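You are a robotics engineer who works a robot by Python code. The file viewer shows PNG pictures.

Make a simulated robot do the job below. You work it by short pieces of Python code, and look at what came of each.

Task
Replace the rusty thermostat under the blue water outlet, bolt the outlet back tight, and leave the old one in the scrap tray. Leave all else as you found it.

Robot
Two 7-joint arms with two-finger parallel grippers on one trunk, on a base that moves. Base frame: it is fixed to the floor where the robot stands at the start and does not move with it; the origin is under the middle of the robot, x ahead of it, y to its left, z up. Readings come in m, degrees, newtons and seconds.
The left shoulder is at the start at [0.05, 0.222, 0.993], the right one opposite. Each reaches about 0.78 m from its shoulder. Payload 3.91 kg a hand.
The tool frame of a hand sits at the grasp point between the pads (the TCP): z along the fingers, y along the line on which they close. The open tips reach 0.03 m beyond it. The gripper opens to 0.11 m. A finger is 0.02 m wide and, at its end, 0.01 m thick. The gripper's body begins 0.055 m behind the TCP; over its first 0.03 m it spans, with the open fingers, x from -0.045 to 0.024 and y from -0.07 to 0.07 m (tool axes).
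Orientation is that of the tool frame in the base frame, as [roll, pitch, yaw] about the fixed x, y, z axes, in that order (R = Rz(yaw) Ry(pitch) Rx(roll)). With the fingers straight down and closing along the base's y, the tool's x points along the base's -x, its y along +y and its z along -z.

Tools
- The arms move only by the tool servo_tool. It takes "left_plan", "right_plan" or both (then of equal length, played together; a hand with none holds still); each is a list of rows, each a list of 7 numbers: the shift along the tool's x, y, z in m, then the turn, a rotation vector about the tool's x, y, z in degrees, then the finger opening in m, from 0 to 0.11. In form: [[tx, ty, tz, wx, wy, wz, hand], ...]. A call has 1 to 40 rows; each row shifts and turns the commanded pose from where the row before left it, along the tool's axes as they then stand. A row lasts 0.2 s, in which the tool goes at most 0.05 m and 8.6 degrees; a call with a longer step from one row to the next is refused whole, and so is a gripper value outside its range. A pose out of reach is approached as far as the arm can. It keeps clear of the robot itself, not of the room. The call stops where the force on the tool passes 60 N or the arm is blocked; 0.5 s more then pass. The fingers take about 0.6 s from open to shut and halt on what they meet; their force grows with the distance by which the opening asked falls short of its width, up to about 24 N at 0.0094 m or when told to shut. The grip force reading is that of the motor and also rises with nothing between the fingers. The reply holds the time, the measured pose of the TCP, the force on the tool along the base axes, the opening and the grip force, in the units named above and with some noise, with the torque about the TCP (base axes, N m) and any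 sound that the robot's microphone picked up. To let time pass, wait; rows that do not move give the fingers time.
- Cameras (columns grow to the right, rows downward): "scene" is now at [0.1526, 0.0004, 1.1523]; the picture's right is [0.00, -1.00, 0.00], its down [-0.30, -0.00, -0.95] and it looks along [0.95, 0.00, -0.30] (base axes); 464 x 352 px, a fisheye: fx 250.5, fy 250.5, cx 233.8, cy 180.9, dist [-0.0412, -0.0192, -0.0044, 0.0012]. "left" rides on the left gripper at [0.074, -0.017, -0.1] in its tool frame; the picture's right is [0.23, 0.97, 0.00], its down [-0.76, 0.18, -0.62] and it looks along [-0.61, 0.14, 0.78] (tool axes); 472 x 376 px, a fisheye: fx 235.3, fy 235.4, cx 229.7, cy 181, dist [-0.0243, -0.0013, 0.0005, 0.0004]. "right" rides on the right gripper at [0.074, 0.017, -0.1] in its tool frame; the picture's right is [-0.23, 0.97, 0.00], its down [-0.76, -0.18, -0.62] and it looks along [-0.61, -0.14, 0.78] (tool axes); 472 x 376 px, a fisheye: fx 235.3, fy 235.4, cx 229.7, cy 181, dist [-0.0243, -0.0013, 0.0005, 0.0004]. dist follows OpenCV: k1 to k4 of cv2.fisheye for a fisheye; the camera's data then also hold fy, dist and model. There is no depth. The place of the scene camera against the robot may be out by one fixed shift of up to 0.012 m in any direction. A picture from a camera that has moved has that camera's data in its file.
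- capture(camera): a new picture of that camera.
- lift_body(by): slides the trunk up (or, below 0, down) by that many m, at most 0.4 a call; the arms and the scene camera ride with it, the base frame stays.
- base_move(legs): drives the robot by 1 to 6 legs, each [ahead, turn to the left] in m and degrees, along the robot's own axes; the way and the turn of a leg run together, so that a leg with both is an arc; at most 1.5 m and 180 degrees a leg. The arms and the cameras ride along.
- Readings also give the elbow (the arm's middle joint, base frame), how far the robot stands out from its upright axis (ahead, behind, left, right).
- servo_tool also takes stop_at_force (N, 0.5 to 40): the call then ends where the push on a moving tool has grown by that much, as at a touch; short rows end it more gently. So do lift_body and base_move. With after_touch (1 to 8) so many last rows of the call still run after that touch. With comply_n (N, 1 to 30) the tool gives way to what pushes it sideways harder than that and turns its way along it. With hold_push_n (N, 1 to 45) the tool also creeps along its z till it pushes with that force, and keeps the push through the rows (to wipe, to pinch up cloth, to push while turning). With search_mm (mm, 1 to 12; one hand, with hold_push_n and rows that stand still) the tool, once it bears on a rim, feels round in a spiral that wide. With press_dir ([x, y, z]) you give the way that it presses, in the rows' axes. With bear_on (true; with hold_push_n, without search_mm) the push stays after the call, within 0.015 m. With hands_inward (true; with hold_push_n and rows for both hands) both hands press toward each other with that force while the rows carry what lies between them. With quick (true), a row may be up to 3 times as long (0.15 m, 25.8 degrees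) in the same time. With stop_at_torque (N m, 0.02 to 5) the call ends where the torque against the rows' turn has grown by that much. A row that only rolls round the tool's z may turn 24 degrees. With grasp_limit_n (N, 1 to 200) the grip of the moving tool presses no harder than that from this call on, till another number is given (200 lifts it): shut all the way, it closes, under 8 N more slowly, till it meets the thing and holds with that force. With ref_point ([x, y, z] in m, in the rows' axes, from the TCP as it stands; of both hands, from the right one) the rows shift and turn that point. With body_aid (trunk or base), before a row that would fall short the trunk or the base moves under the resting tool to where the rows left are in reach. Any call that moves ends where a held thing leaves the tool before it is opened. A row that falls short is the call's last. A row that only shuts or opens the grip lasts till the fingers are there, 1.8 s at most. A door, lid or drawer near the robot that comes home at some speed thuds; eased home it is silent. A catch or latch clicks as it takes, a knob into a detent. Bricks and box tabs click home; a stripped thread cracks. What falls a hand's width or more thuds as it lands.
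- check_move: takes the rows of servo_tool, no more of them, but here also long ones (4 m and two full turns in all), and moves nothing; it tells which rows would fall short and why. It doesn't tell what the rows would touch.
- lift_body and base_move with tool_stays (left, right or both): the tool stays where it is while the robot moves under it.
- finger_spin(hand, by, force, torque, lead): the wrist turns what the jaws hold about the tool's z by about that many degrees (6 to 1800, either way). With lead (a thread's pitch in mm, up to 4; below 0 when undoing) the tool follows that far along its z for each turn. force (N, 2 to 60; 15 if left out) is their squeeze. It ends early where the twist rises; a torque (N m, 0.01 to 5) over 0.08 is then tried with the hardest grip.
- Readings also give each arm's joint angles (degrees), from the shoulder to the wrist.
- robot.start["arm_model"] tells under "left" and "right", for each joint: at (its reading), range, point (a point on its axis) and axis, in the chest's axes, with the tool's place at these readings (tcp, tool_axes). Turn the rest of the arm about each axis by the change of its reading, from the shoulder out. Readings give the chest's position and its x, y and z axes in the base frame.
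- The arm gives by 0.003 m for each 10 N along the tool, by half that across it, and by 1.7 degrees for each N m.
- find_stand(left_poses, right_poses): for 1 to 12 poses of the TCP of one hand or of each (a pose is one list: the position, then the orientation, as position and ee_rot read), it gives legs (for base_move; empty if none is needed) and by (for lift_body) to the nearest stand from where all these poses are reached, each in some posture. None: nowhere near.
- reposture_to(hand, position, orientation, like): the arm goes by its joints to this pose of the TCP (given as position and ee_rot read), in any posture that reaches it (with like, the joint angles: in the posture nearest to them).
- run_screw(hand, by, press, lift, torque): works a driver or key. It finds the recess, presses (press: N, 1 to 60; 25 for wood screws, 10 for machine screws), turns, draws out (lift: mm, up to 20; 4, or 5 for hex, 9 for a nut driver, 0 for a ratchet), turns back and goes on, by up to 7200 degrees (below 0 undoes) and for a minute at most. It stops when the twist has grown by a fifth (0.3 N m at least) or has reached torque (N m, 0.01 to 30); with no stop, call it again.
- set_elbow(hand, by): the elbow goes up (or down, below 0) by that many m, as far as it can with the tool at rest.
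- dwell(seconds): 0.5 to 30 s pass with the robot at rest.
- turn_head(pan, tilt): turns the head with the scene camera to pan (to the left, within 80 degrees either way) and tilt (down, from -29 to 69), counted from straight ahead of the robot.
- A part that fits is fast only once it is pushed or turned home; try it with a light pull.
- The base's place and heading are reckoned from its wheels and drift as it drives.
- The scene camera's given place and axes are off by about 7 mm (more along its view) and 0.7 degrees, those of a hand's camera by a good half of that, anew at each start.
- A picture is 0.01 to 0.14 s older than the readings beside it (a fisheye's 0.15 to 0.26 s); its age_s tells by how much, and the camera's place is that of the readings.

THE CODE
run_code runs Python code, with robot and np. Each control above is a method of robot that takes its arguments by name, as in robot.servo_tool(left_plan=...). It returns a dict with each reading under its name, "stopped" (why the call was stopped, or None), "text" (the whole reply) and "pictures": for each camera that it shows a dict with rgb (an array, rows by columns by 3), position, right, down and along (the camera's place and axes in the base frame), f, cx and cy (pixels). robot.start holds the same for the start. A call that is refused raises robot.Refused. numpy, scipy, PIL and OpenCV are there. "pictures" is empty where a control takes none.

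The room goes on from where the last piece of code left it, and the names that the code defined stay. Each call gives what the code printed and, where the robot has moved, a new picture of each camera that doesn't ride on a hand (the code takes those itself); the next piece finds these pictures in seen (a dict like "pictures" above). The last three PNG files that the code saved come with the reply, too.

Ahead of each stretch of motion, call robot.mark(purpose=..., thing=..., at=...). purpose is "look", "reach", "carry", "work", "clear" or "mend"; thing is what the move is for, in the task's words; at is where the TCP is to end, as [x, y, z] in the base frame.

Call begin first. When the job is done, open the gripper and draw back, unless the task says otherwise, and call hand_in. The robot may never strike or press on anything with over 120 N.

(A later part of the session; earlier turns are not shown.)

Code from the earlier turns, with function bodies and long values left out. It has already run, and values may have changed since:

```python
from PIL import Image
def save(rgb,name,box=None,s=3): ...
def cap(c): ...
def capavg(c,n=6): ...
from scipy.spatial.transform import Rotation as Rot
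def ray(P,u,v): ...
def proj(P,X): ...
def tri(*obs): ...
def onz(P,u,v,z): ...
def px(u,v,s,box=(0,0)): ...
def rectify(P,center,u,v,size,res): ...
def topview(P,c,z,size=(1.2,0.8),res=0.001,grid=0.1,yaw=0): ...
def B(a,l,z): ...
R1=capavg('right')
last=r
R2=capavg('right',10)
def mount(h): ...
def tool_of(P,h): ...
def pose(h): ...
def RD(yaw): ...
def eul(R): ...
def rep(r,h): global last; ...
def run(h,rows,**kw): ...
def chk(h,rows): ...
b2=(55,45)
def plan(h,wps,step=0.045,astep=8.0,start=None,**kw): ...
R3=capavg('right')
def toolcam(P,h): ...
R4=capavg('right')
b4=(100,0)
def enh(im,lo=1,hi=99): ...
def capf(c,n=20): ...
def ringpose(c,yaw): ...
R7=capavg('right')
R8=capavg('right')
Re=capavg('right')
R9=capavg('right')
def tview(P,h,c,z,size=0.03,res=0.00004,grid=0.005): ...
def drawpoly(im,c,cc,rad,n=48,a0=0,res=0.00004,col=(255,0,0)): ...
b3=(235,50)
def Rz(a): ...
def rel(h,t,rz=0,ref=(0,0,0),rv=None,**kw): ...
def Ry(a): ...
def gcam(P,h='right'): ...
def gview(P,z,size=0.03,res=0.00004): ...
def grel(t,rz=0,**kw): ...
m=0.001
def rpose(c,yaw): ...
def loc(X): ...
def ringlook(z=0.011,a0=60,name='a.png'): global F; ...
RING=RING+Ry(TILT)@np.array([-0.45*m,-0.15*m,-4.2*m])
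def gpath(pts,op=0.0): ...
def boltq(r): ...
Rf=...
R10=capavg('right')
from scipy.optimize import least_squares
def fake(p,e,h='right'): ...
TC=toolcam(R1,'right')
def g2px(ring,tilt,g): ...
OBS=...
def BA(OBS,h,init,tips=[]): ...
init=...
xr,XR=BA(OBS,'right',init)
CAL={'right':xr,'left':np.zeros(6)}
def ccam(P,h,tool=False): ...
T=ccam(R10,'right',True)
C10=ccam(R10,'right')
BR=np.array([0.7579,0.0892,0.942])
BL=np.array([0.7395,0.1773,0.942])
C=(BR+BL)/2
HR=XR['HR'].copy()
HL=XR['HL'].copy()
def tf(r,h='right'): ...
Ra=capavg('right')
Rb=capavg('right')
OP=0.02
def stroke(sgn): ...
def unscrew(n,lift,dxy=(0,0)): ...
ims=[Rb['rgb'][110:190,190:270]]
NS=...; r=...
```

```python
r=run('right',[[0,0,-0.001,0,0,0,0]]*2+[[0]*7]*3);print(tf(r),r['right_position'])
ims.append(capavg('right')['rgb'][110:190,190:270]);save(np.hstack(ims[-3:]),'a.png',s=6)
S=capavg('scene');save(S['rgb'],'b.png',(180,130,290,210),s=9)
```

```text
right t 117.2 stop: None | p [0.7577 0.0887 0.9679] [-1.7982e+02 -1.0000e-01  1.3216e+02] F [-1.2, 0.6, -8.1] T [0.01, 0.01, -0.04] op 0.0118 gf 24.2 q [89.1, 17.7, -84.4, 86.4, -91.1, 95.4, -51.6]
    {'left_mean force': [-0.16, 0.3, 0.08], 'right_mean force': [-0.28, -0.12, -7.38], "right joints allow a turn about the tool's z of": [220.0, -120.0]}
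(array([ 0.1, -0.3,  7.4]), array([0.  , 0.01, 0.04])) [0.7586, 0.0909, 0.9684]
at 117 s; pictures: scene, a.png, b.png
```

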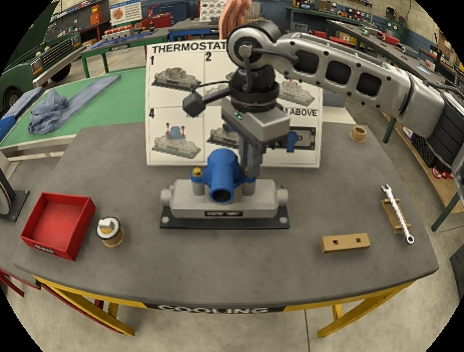

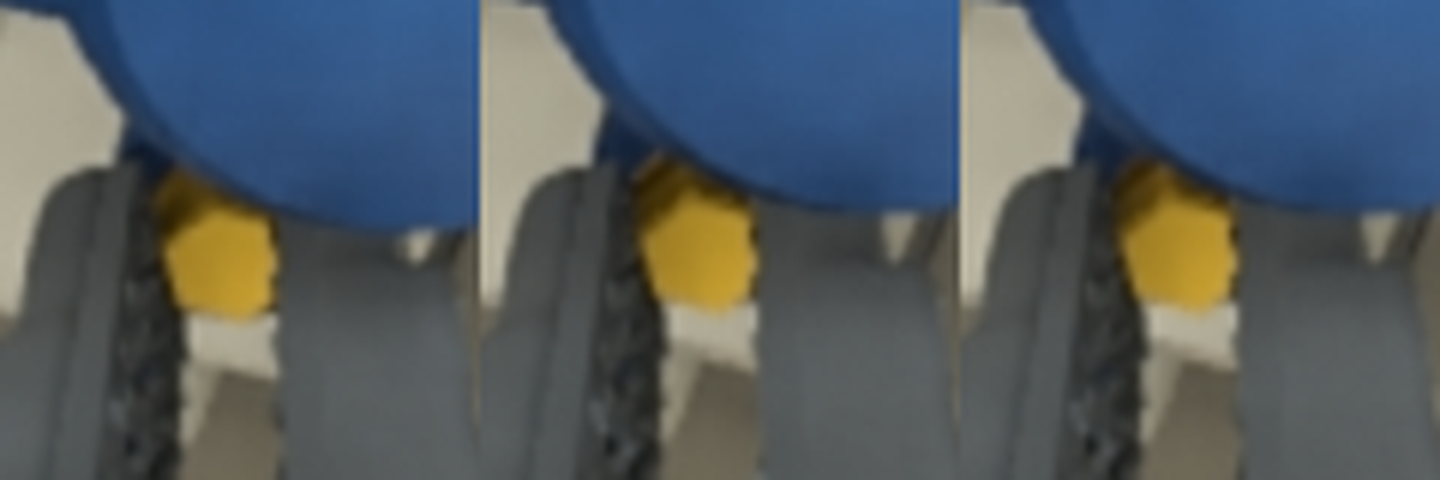

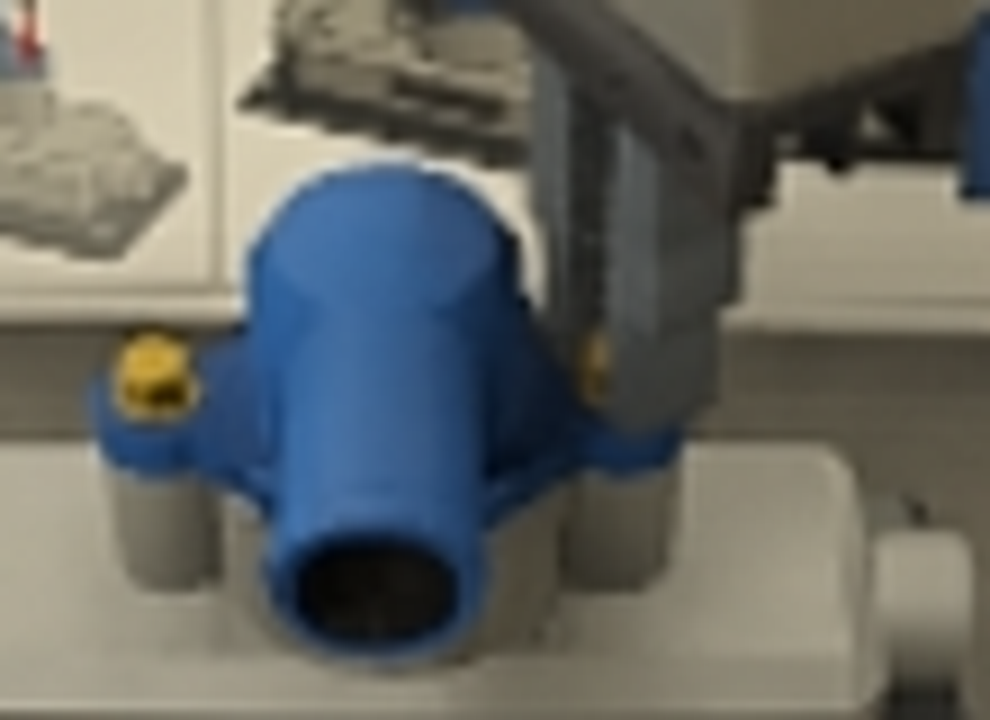

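```python
def unscrew(n,down,lift=0.0018):
    rows=[[0,0,down,0,0,0,0]]
    for i in range(n): rows+=stroke(-1)
    rows+=[[0,0,-lift,0,0,0,0]]+[[0]*7]*3
    r=robot.servo_tool(right_plan=rows);global last;last=r
    print(r['clock'],r['stopped'],r.get('heard'),'tool F,T',tf(r),r['right_position'],r['right_ee_rot'],r['right_opening']);return r
ims=[]
for i in range(4):
    r=unscrew(4,0.002 if i==0 else 0.001);NS+=4
    ims.append(capavg('right')['rgb'][110:190,190:270])
    if r['stopped'] or r['right_opening']>0.0128 or tf(r)[0][2]<1.5: break
print(NS);save(np.hstack(ims),'a.png',s=4)
S=capavg('scene');save(S['rgb'],'b.png',(180,130,290,210),s=9)
```

```text
127.9 None None tool F,T (array([ 0.4, -2.6,  4.2]), array([ 0.08,  0.  , -0.  ])) [0.7582, 0.0913, 0.9687] [-179.8, 0.0, 132.2] 0.0118
139.0 None None tool F,T (array([ 1.9, -2. ,  1.8]), array([0.03, 0.04, 0.01])) [0.7585, 0.0904, 0.9698] [-179.8, -0.2, 132.0] 0.0118
149.7 None None tool F,T (array([ 0.6, -0.4,  2.8]), array([-0.02,  0.02, -0.03])) [0.7588, 0.0903, 0.9697] [179.9, 0.1, 132.1] 0.0118
160.4 None None tool F,T (array([ 0.7, -1. ,  0.1]), array([0.06, 0.01, 0.02])) [0.7596, 0.0903, 0.973] [-179.9, -0.1, 132.0] 0.0118
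25
at 160 s; pictures: scene, a.png, b.png
```

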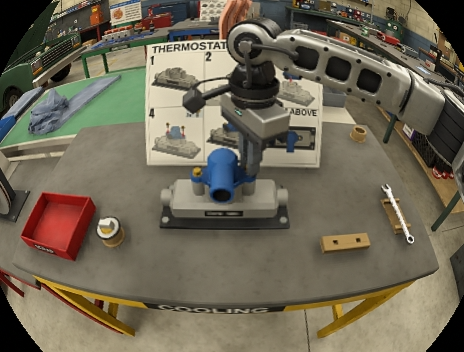

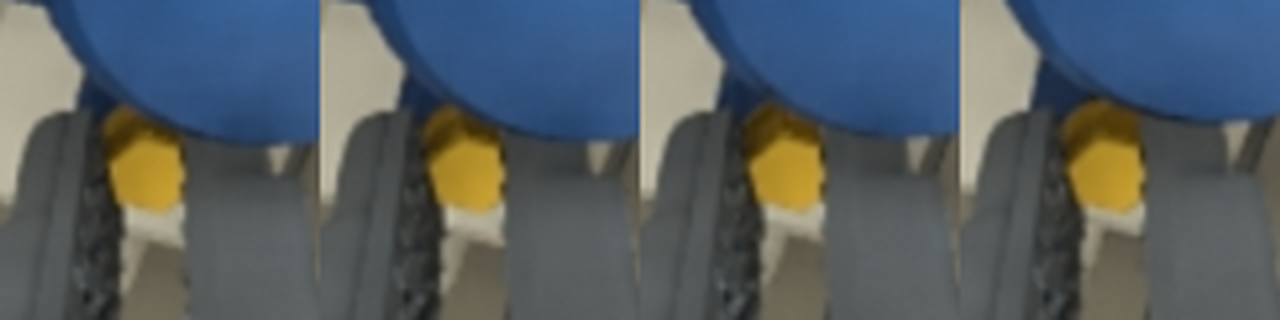

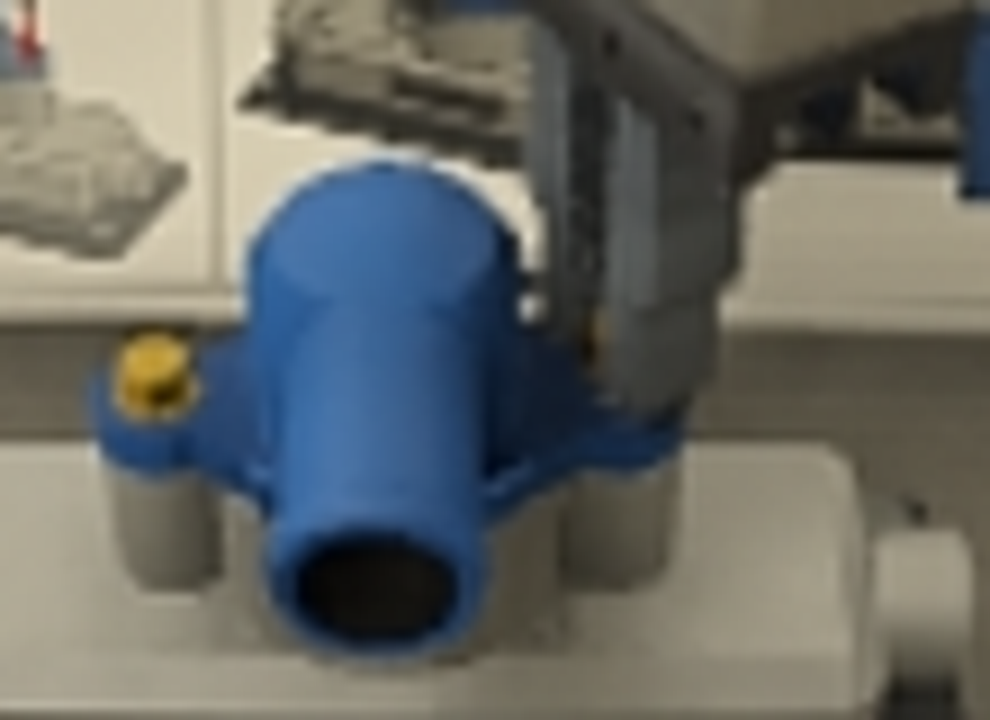

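```python
robot.mark(purpose='carry',thing='right bolt to the wooden block',at=[HR[0],HR[1],0.893])
r=run('right',[[0,0,-0.001,0,0,0,0]]*2+[[0,0,-0.002,0,0,0,0]]+[[0,0,-0.004,0,0,0,0]]*5,stop_at_force=4);print(tf(r),r['right_position'])
R11=capavg('right');save(R11['rgb'],'a.png',(130,40,330,220),s=6)
S=capavg('scene');save(S['rgb'],'b.png',(180,130,290,210),s=9)
```

```text
right t 162.4 stop: None | p [0.7576 0.0893 0.9967] [-1.7986e+02 -5.0000e-02  1.3212e+02] F [-0.2, 0.3, 0.3] T [0.0, 0.0, 0.01] op 0.0118 gf 24.2 q [92.1, 17.3, -83.0, 85.4, -88.5, 97.8, -51.8]
    {"right joints allow a turn about the tool's z of": [220.0, -120.0]}
(array([ 0.4,  0.1, -0.3]), array([ 0.  , -0.  , -0.01])) [0.7587, 0.0902, 0.9968]
at 162 s; pictures: scene, a.png, b.png
```

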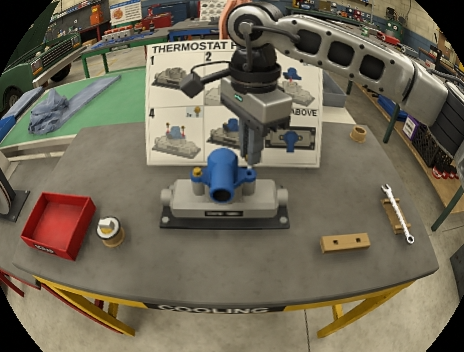

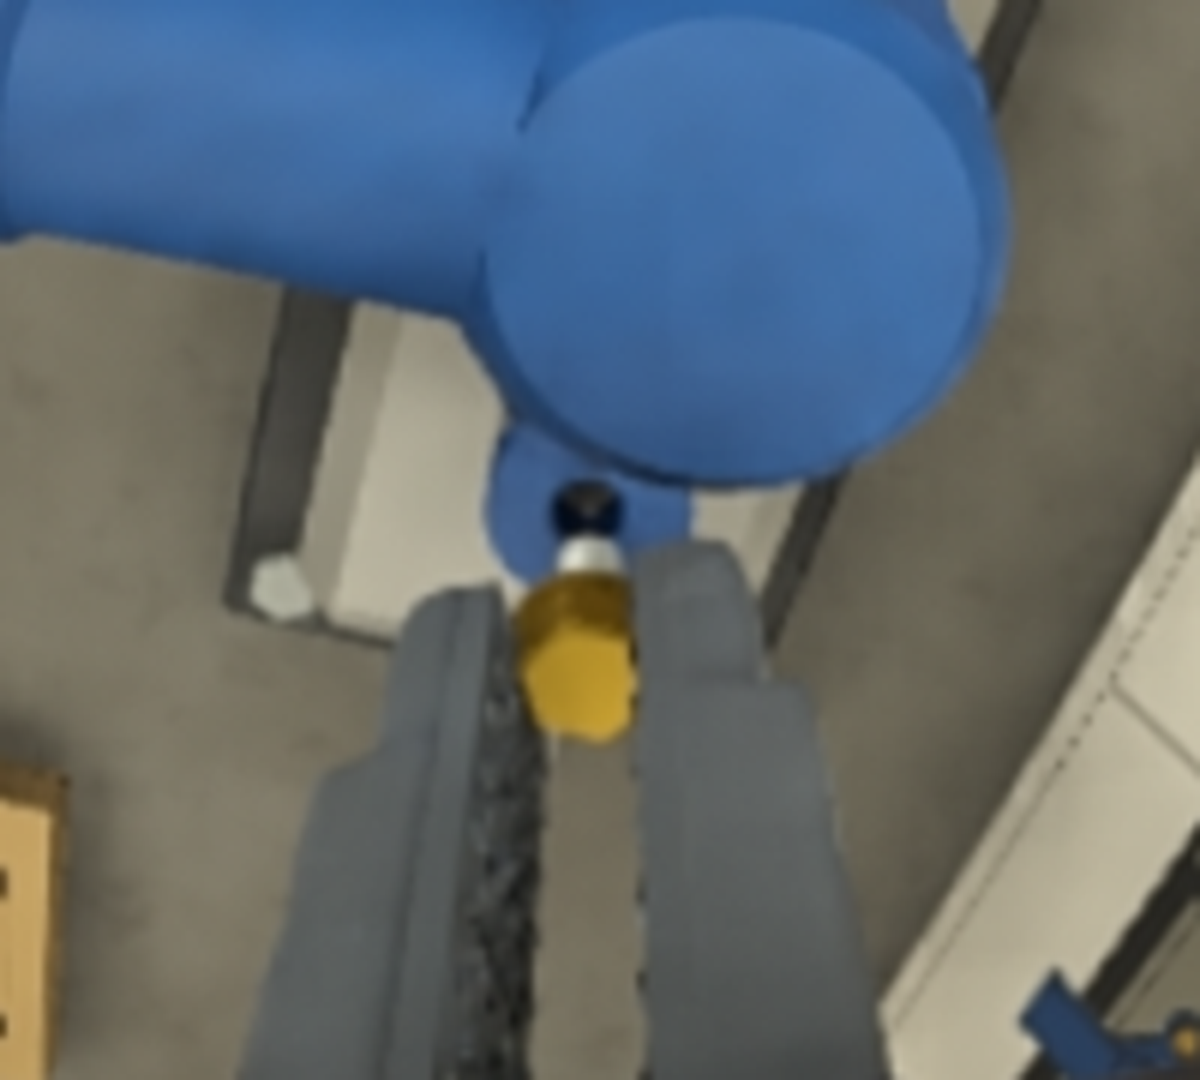

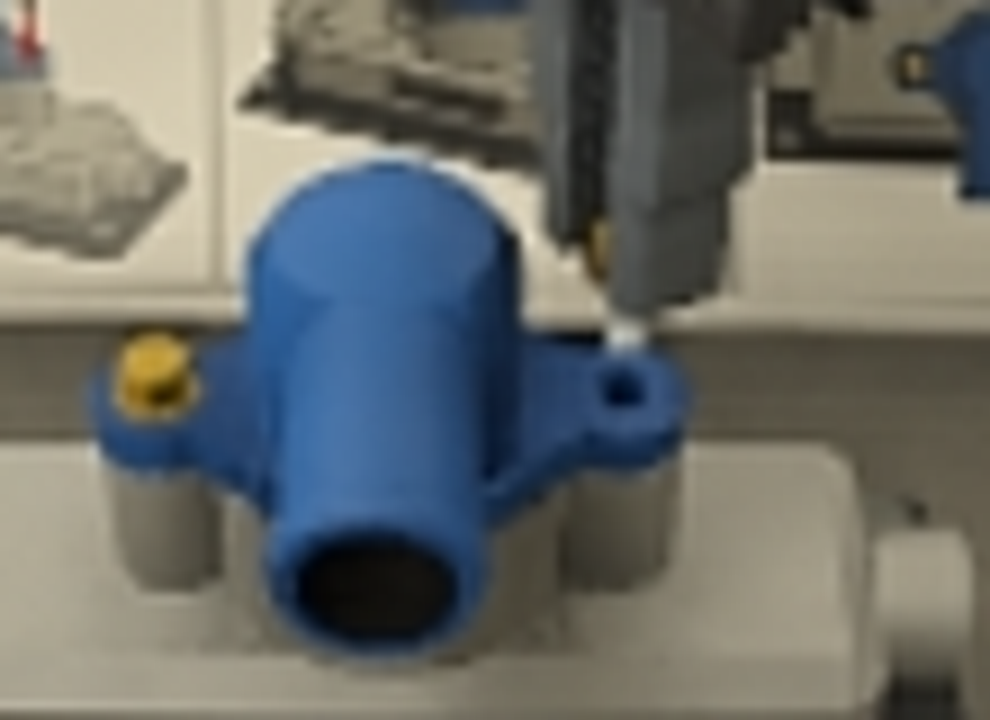

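```python
p,R=pose('right')
r=run('right',plan('right',[(p+[0,-0.02,0.006],132),([HR[0],HR[1]+0.01,0.955],132),([HR[0],HR[1],0.913],132)],step=0.03,blend=0.03,hold=1));print(r['right_position'])
R12=capavg('right');save(R12['rgb'],'a.png',(130,40,330,220),s=6)
def cview(P,h,z,size=0.04,res=0.00006,c=(0,0)):
    T=ccam(P,h,True)
    return np.clip(rectify(T,[c[0],c[1],z],[0,1,0],[-1,0,0],(size,size),res),0,255).astype(np.uint8).copy()
def boltlook(P,zh,name='b.png'):
    O=[0,0];zt=tool_of(P,'right')[0][2]-zh
    a=cview(P,'right',0.024);drawpoly(a,O,O,0.0072,6,0,0.00006)
    b=cview(P,'right',0.049);drawpoly(b,O,O,0.004,32,0,0.00006)
    c=cview(P,'right',zt);drawpoly(c,O,O,0.004,32,0,0.00006)
    Image.fromarray(np.hstack([a[:,80:-80],b[:,80:-80],c[:,80:-80]])).save(name)
boltlook(R12,0.858);boltlook(R11,0.932,'c.png')
```

```text
right t 165.0 stop: None | p [ 0.7042 -0.1348  0.9114] [1.7968e+02 1.3000e-01 1.3206e+02] F [-0.2, -0.4, -0.2] T [0.02, -0.04, 0.01] op 0.0118 gf 23.8 q [80.6, 63.7, -86.3, 123.1, -96.3, 88.1, -60.8]
    {"right joints allow a turn about the tool's z of": [230.0, -110.0]}
[0.7033, -0.1321, 0.9119]
at 165 s; pictures: scene, a.png, b.png, c.png
```

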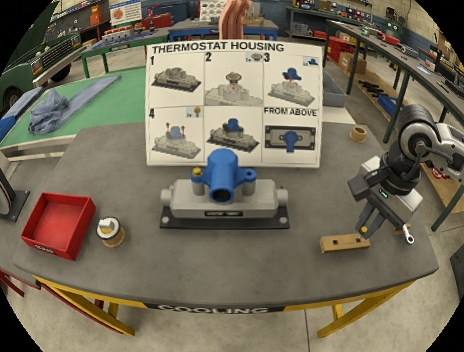

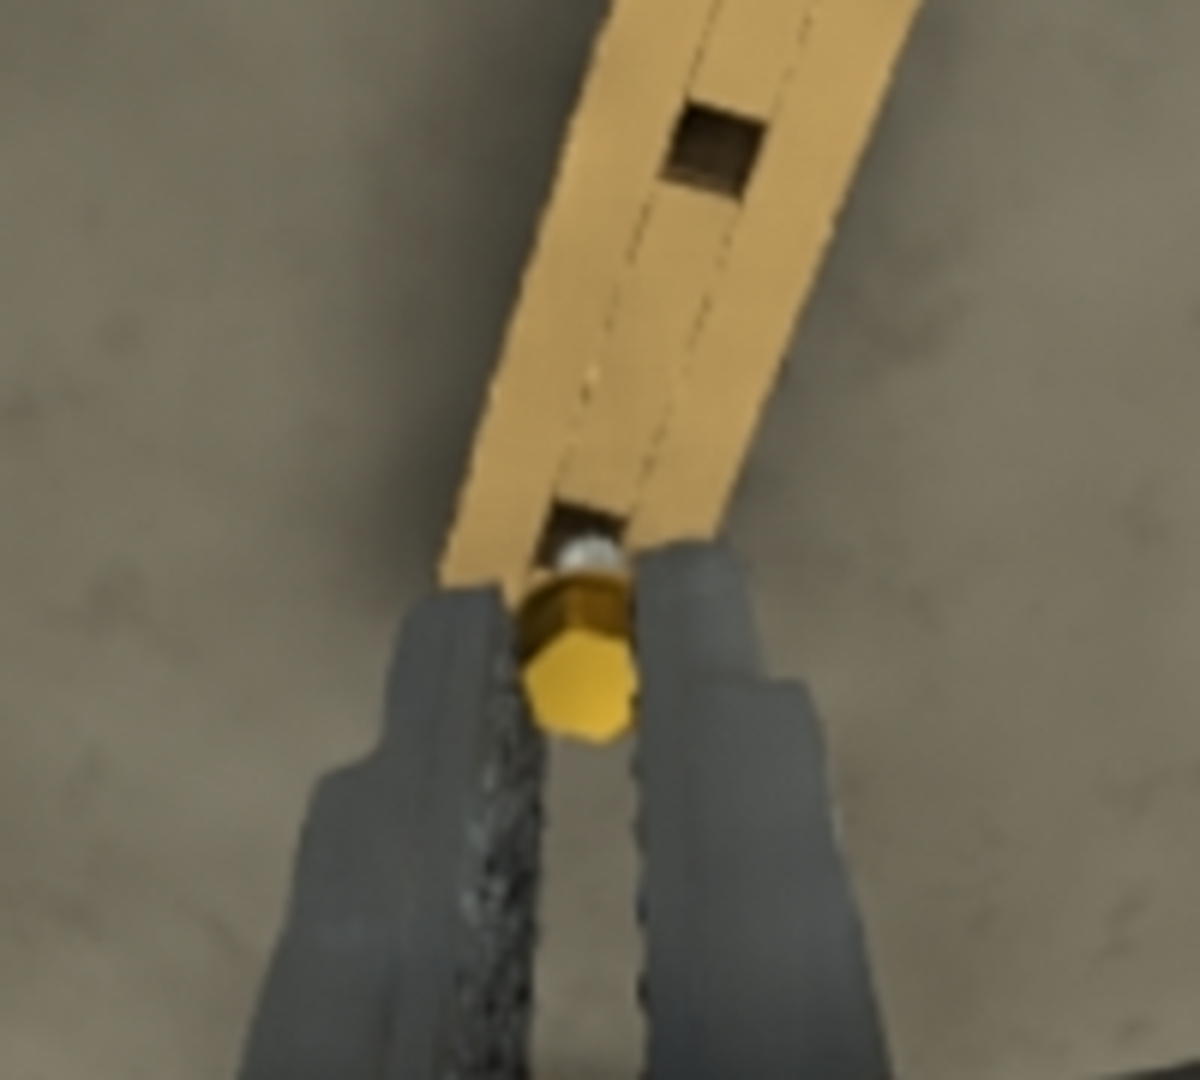

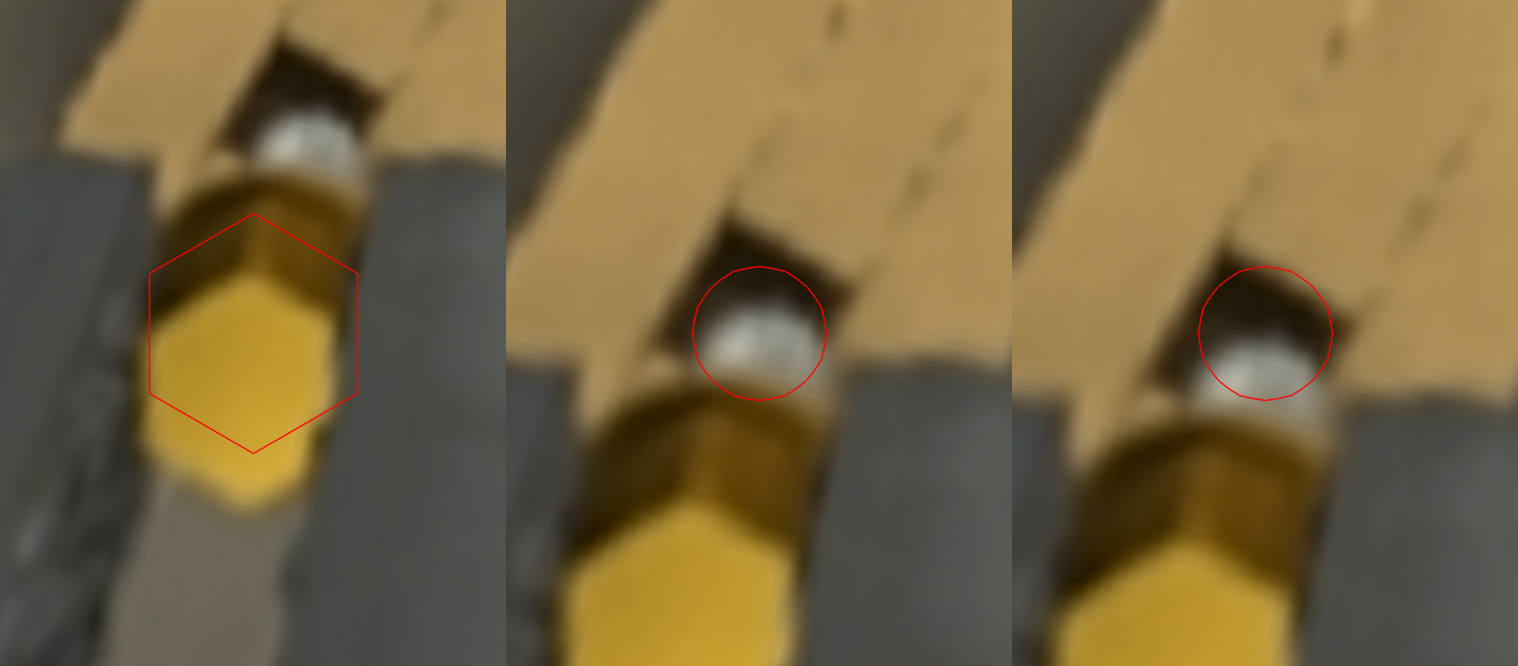

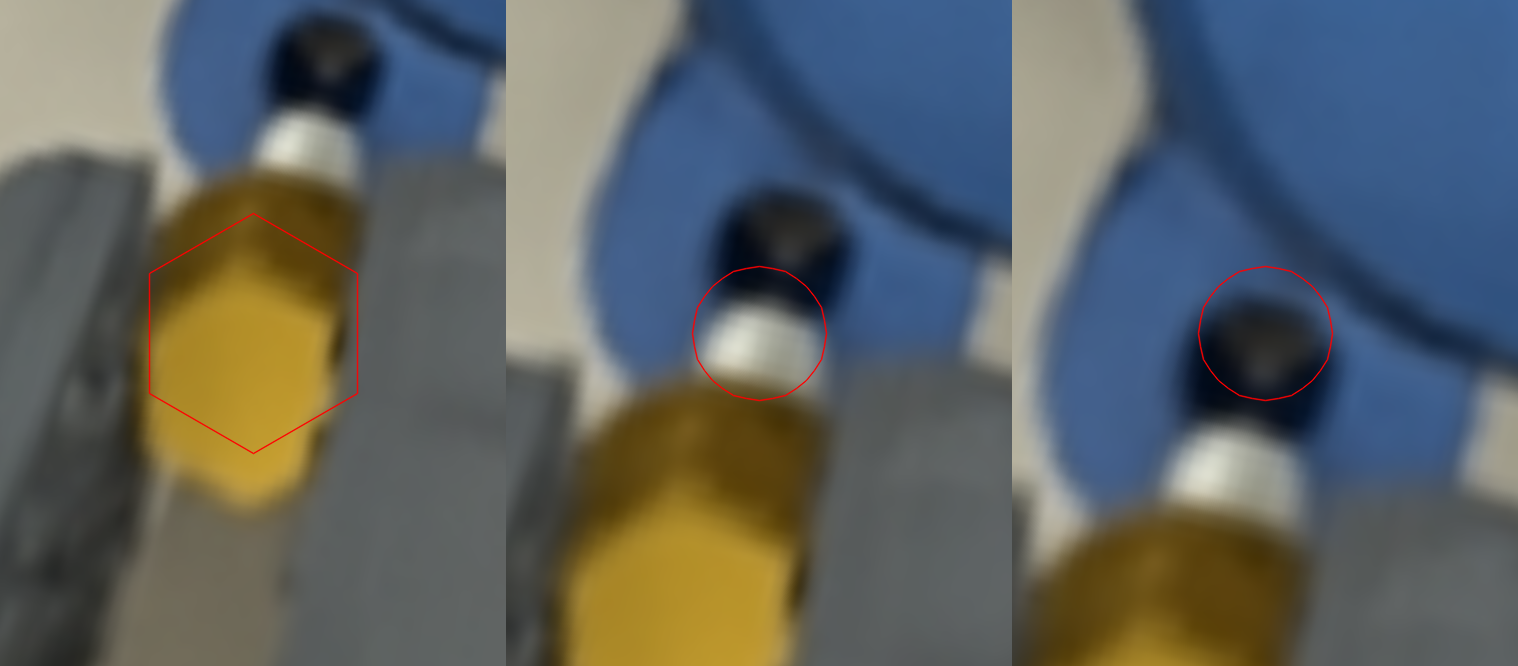

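```python
r=robot.dwell(seconds=0.5);rep(r,'right');print(r['right_position'])
R13=capavg('right');boltlook(R13,0.858)
S=capavg('scene');save(S['rgb'],'c.png',(320,195,400,260),s=10)
```

```text
right t 165.5 stop: None | p [ 0.7043 -0.1349  0.9117] [1.7969e+02 1.4000e-01 1.3203e+02] F [0.5, 0.0, -0.3] T [-0.01, 0.03, -0.02] op 0.0118 gf 23.9 q [80.7, 63.7, -86.2, 123.1, -96.3, 88.2, -60.8]
    {'left_mean force': [-0.21, -0.18, -0.21], 'right_mean force': [-0.24, 0.08, 0.11]}
[0.7033, -0.1323, 0.9121]
at 166 s; pictures: scene, b.png, c.png
```

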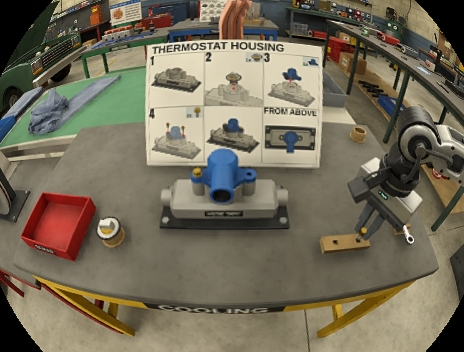

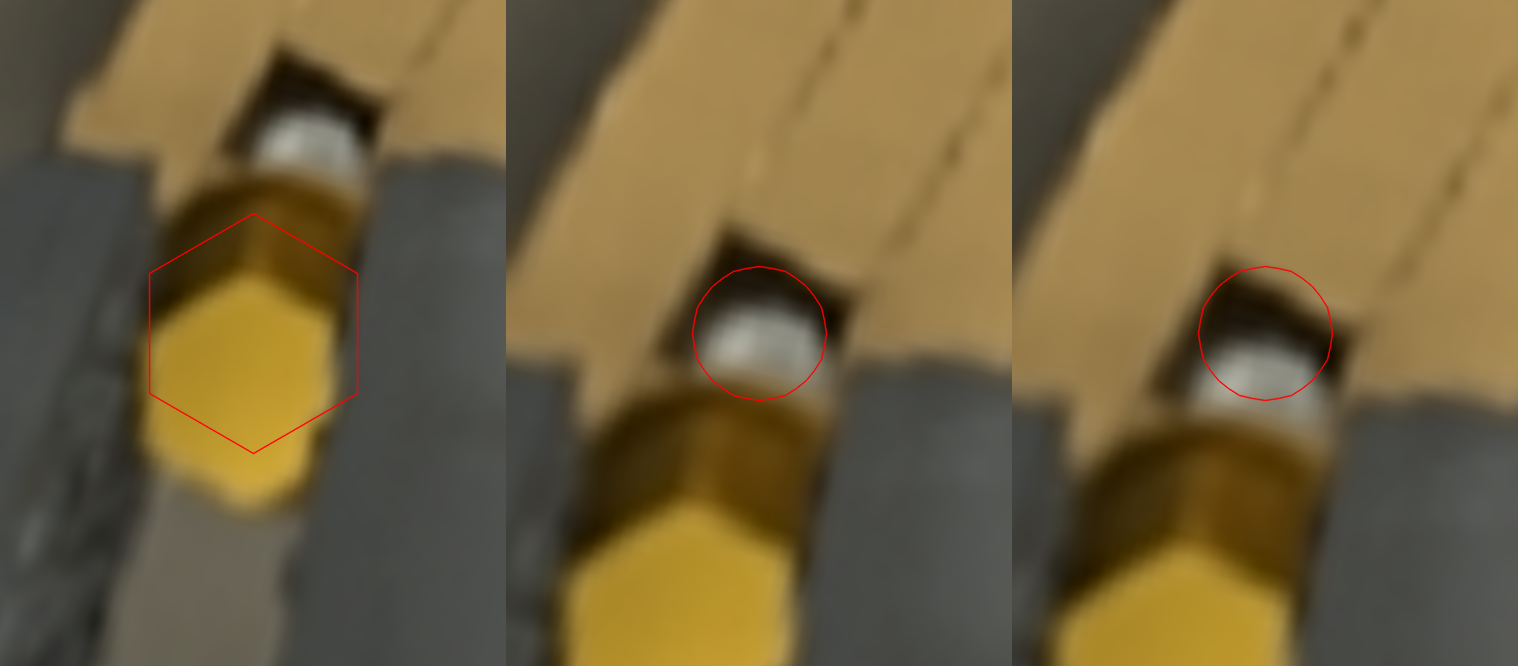

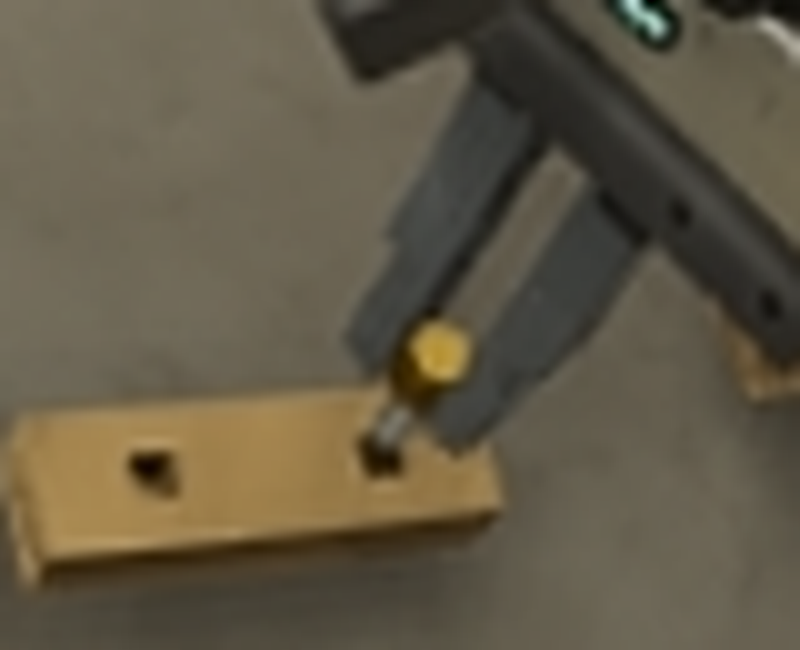

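```python
r=run('right',[[0.0008,-0.0005,0.002,0,0,0,0]]+[[0,0,0.002,0,0,0,0]]*2+[[0,0,0.004,0,0,0,0]]*3+[[0,0,0.0012,0,0,0,0]]*5,stop_at_force=4);print(tf(r),r['right_position'])
R14=capavg('right');boltlook(R14,0.858)
S=capavg('scene');save(S['rgb'],'c.png',(320,195,400,260),s=10)
```

```text
right t 168.0 stop: stopped in row 10 (right hand): the force on the tool changed by as much as was asked; the commanded pose now lies on the row's line, as far along as the tool got | p [ 0.7036 -0.1364  0.8924] [179.71   0.25 132.04] F [-0.2, 0.2, 1.1] T [-0.05, -0.01, 0.01] op 0.0118 gf 23.7 q [78.2, 63.5, -87.5, 122.5, -99.1, 85.9, -60.9]
    {"right joints allow a turn about the tool's z of": [230.0, -110.0], 'stopped in row 10 (right hand)': "the force on the tool changed by as much as was asked; the commanded pose now lies on the row's line, as far along as the tool got"}
(array([ 0.3, -0. , -1.1]), array([ 0.03, -0.04, -0.01])) [0.7026, -0.1342, 0.8928]
at 168 s; pictures: scene, b.png, c.png
```

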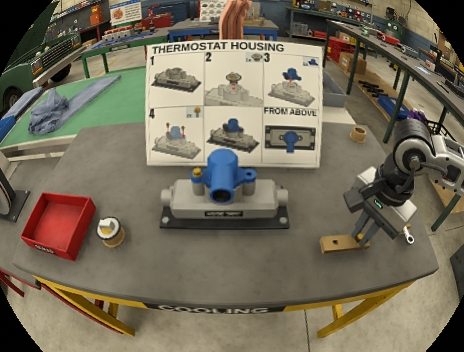

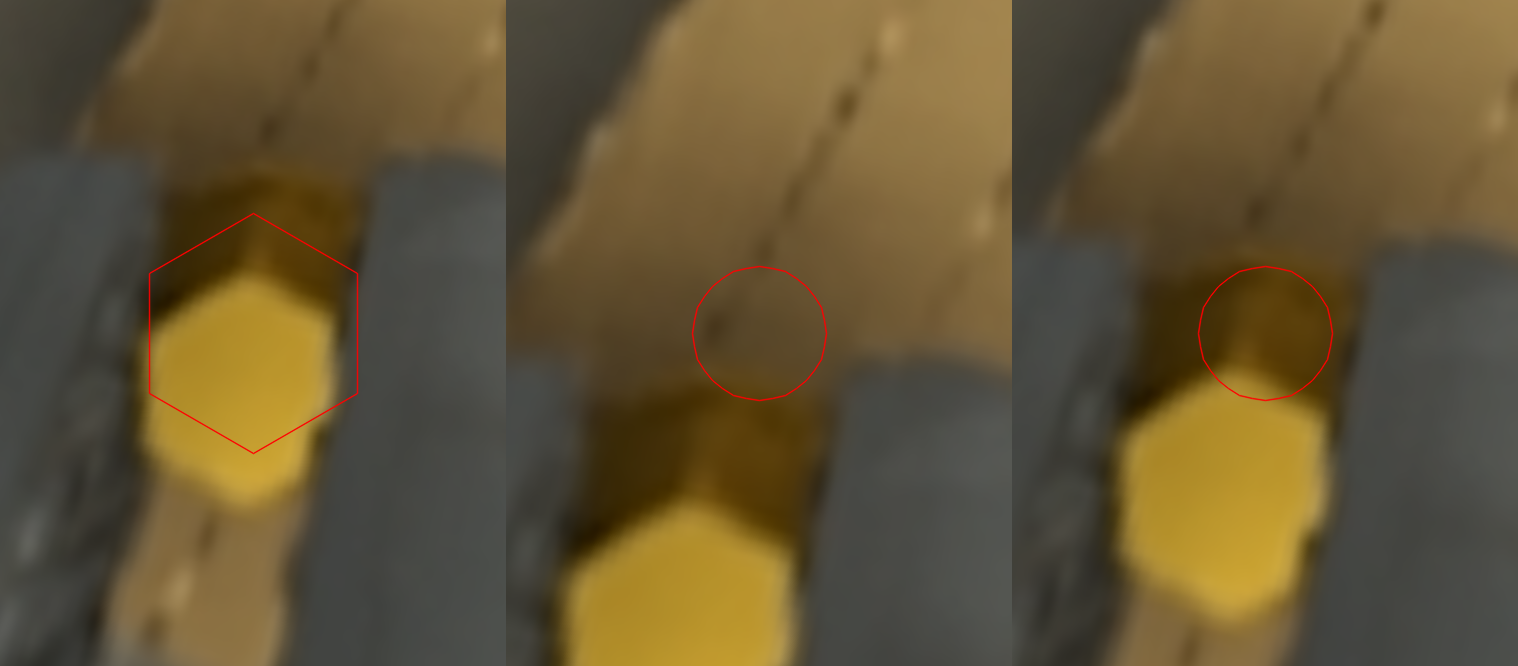

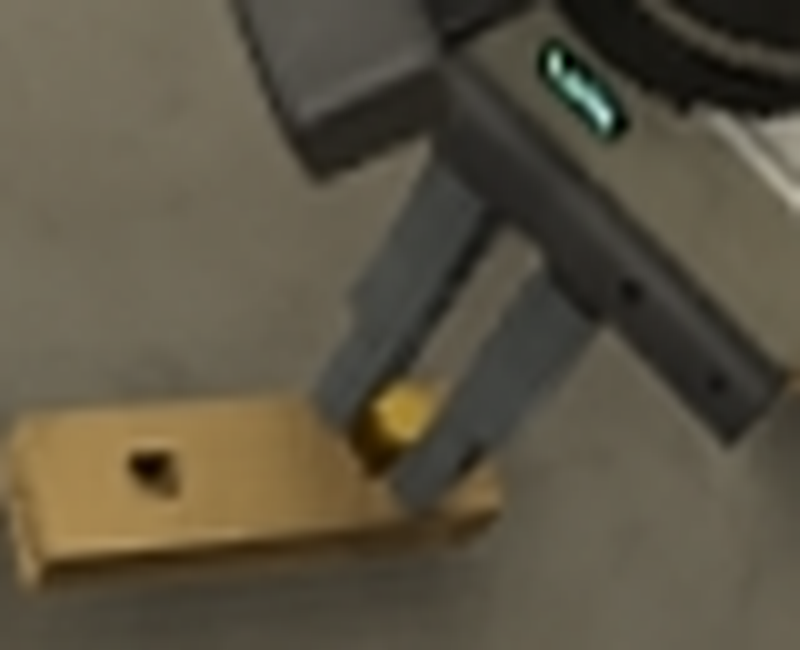

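```python
PARK_R=pose('right')
robot.mark(purpose='clear',thing='right bolt in the block',at=list(PARK_R[0]+[0,0,0.04]))
r=run('right',[[0,0,0,0,0,0,0.022]])
robot.mark(purpose='reach',thing='left bolt of the outlet',at=[BL[0],BL[1],0.966])
p,R=pose('right')
r=run('right',plan('right',[(p+[0,0,0.05],132),([0.725,0.03,1.035],100),(BL+[0,0.001,0.092],76),(BL+[0,0.001,0.040],74)],step=0.04,blend=0.025,hold=3));print(r['right_position'])
R15=capavg('right');save(R15['rgb'],'a.png',(130,40,330,220),s=5)
def hexlook(P,zw,name='b.png',zt=None):
    O=[0,0];zt=tool_of(P,'right')[0][2]-zw if zt is None else zt
    a=cview(P,'right',zt,0.04,0.00005);drawpoly(a,O,O,0.0072,6,0,0.00005);Image.fromarray(a).save(name);print('zt',zt)
hexlook(R15,0.9432)
```

```text
right t 168.6 stop: None | p [ 0.7036 -0.1364  0.8924] [179.71   0.24 132.03] F [0.0, -0.5, 0.8] T [0.02, 0.04, 0.0] op 0.022 gf 0.1 q [78.2, 63.5, -87.5, 122.6, -99.1, 85.9, -60.9]
    {'left_mean force': [-0.03, 0.16, 0.52], 'right_mean force': [0.57, -0.22, 0.27], "right joints allow a turn about the tool's z of": [230.0, -110.0]}
right t 171.9 stop: None | p [0.7399 0.1799 0.9829] [-1.7988e+02  9.0000e-02  7.3870e+01] F [-0.5, 0.6, 0.2] T [-0.02, 0.01, -0.01] op 0.022 gf 0.1 q [93.2, 0.3, -86.5, 69.9, -88.1, 94.4, 7.8]
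    {'left_mean force': [-0.02, 0.25, -0.31], 'right_mean force': [-0.28, 0.43, 0.25], "right joints allow a turn about the tool's z of": [160.0, -180.0]}
[0.741, 0.1812, 0.9832]
zt 0.03965793571572118
at 172 s; pictures: scene, a.png, b.png
```

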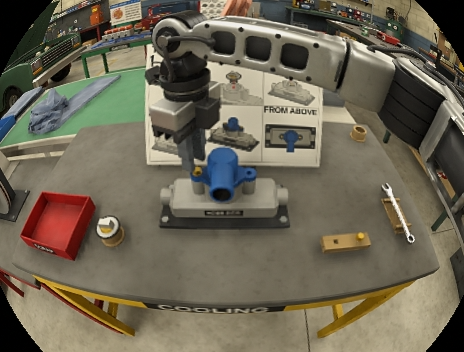

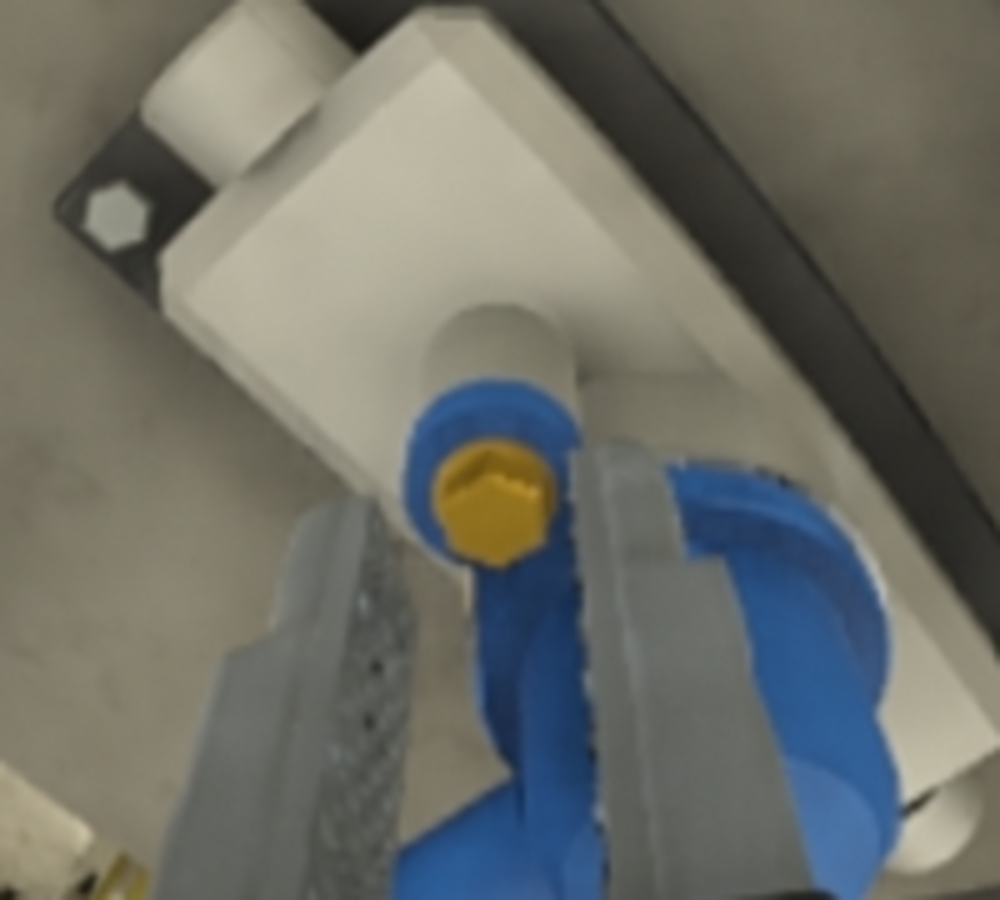

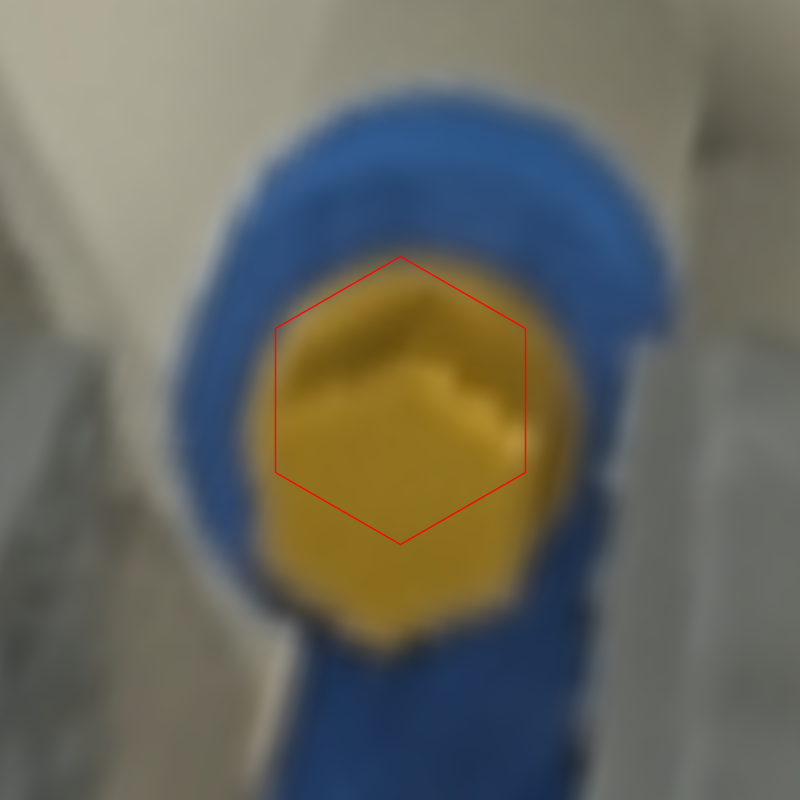

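```python
r=run('right',[[-0.0024,-0.0001,0.003,0,0,1,0.022],[0,0,0.005,0,0,1,0.022],[0,0,0.005,0,0,0,0.022],[0,0,0.0037,0,0,0,0.022]],stop_at_force=5);print(r['right_position'])
robot.mark(purpose='work',thing='unscrew the left bolt of the outlet',at=[BL[0],BL[1],0.97])
r=run('right',[[0]*7]*3,grasp_limit_n=200);print(tf(r))
Ra=capavg('right')
r=run('right',[[0,0,0,0,0,-20,0]]*3+[[0]*7]*3);print(tf(r),r['right_position'])
Rb=capavg('right');hexlook(Ra,0,'a.png',0.024);hexlook(Rb,0,'b.png',0.024)
```

```text
right t 173.2 stop: None | p [0.7389 0.1762 0.9663] [-1.7981e+02  7.0000e-02  7.2060e+01] F [0.1, -0.4, 0.3] T [-0.03, -0.01, 0.01] op 0.022 gf 0.1 q [91.6, 1.1, -87.6, 71.4, -89.1, 92.8, 10.2]
    {"right joints allow a turn about the tool's z of": [160.0, -180.0]}
[0.7397, 0.1794, 0.9657]
right t 174.1 stop: None | p [0.7392 0.1759 0.9663] [-1.7985e+02  7.0000e-02  7.2010e+01] F [0.3, -0.9, 0.0] T [-0.02, -0.04, -0.04] op 0.0115 gf 23.7 q [91.6, 1.1, -87.6, 71.4, -89.2, 92.8, 10.3]
    {'left_mean force': [-0.04, 0.01, 0.16], 'right_mean force': [0.58, -0.17, 0.1], "right joints allow a turn about the tool's z of": [160.0, -180.0]}
(array([ 0. ,  0.6, -0.1]), array([-0.04, -0.01,  0.04]))
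right t 175.4 stop: None | p [0.7398 0.1764 0.9658] [-1.7995e+02  1.4000e-01  1.3193e+02] F [0.1, -0.5, -0.4] T [-0.03, -0.03, 0.03] op 0.0115 gf 23.7 q [91.6, 1.1, -87.6, 71.6, -89.3, 92.9, -49.5]
    {'left_mean force': [-0.04, -0.08, -0.04], 'right_mean force': [-0.51, -0.83, 0.32], "right joints allow a turn about the tool's z of": [220.0, -120.0]}
(array([-0.3, -0.9, -0.3]), array([-0.  , -0.04, -0.03])) [0.7393, 0.179, 0.9659]
zt 0.024
zt 0.024
at 175 s; pictures: scene, a.png, b.png
```

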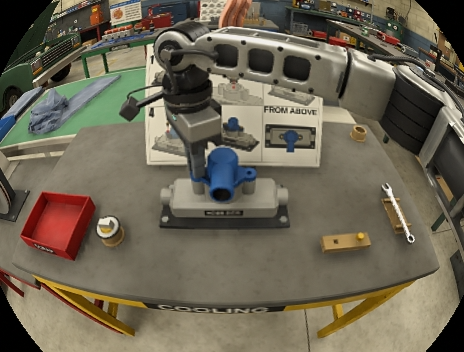

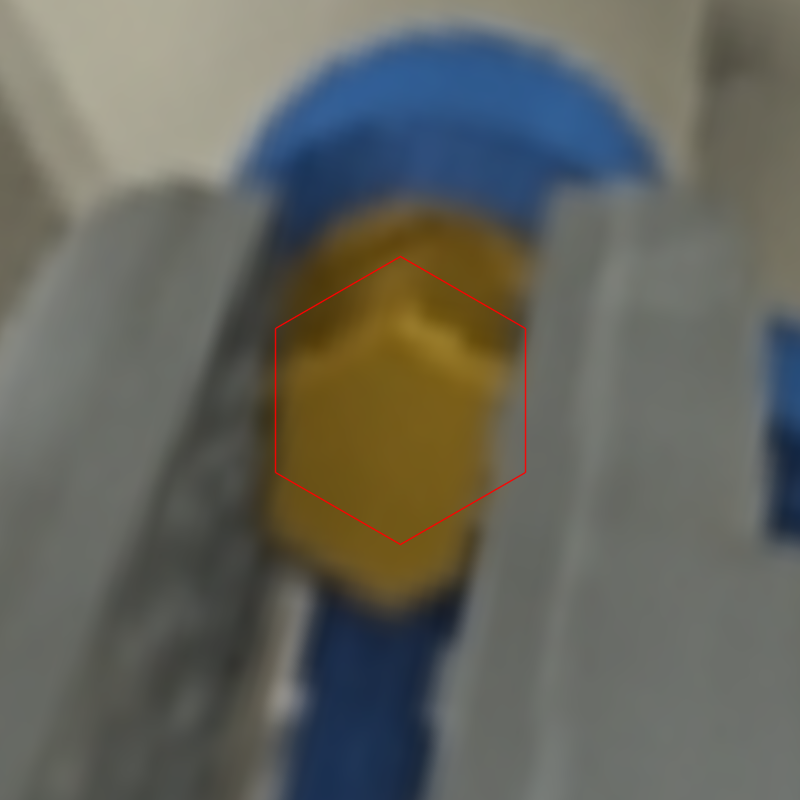

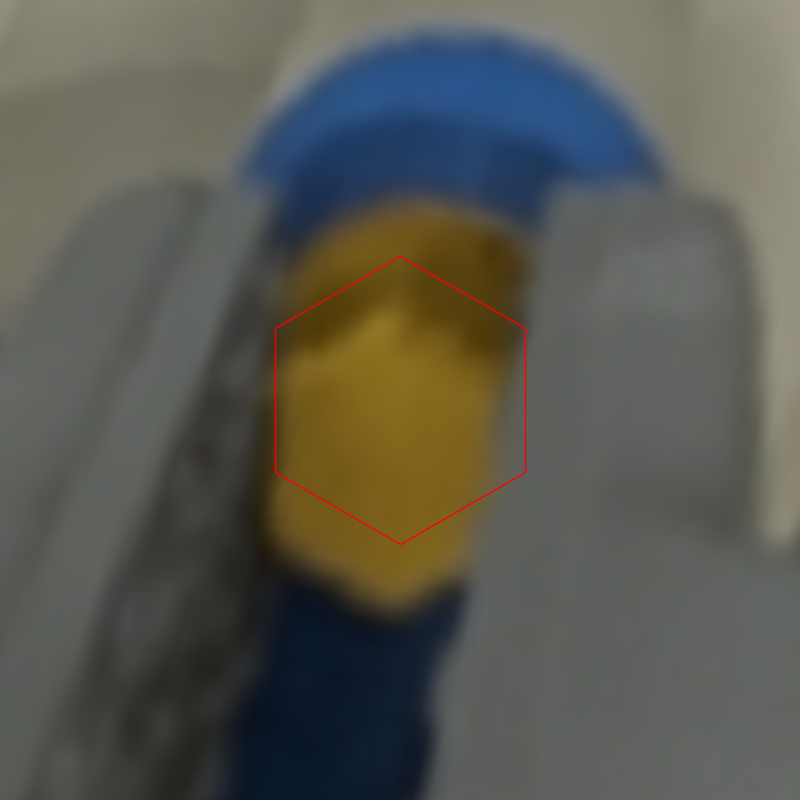

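```python
def spin(n,sgn,dz,tail=[]):
    rows=[]
    for i in range(n):
        s=stroke(sgn)
        if i==n//2 and dz: s.insert(1,[0,0,dz,0,0,0,OP])
        rows+=s
    r=robot.servo_tool(right_plan=rows+tail);global last;last=r
    print(r['clock'],r['stopped'],r.get('heard'),'tool F,T',tf(r),r['right_position'],r['right_ee_rot'],r['right_opening']);return r
ok=True
for i in range(5):
    r=spin(4,-1,-0.00083)
    if r['stopped'] or not 0.011<r['right_opening']<0.0128: ok=False;break
if ok: r=spin(3,-1,-0.0006,[[0,0,-0.0012,0,0,0,0]]*2+[[0]*7]*3)
hexlook(capavg('right'),0,'a.png',0.024)
S=capavg('scene');save(S['rgb'],'b.png',(160,130,270,210),s=9)
```

```text
185.9 None None tool F,T (array([-0.7, -0.5, -0.1]), array([-0.01,  0.01,  0.03])) [0.7397, 0.1776, 0.967] [180.0, 0.1, 132.0] 0.0115
195.9 None None tool F,T (array([-0.2, -0.4,  0. ]), array([ 0.01,  0.03, -0.  ])) [0.7396, 0.1778, 0.9675] [-179.9, 0.0, 132.0] 0.0115
206.2 None None tool F,T (array([0.2, 0.6, 0.3]), array([-0.  , -0.  , -0.01])) [0.7391, 0.1801, 0.9688] [-179.9, 0.1, 132.0] 0.0115
216.7 None None tool F,T (array([ 0.4, -0.9, -0.5]), array([ 0.04, -0.02,  0.02])) [0.7383, 0.1784, 0.9694] [-179.7, 0.0, 132.1] 0.0115
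227.0 None None tool F,T (array([-0.6,  0.7,  0. ]), array([0.  , 0.01, 0.02])) [0.7387, 0.1792, 0.9698] [-179.8, 0.1, 132.0] 0.0115
235.5 None None tool F,T (array([ 0.4,  0.1, -0. ]), array([ 0.03, -0.01, -0.02])) [0.74, 0.1785, 0.9724] [-179.8, 0.0, 132.0] 0.0115
zt 0.024
at 236 s; pictures: scene, a.png, b.png
```

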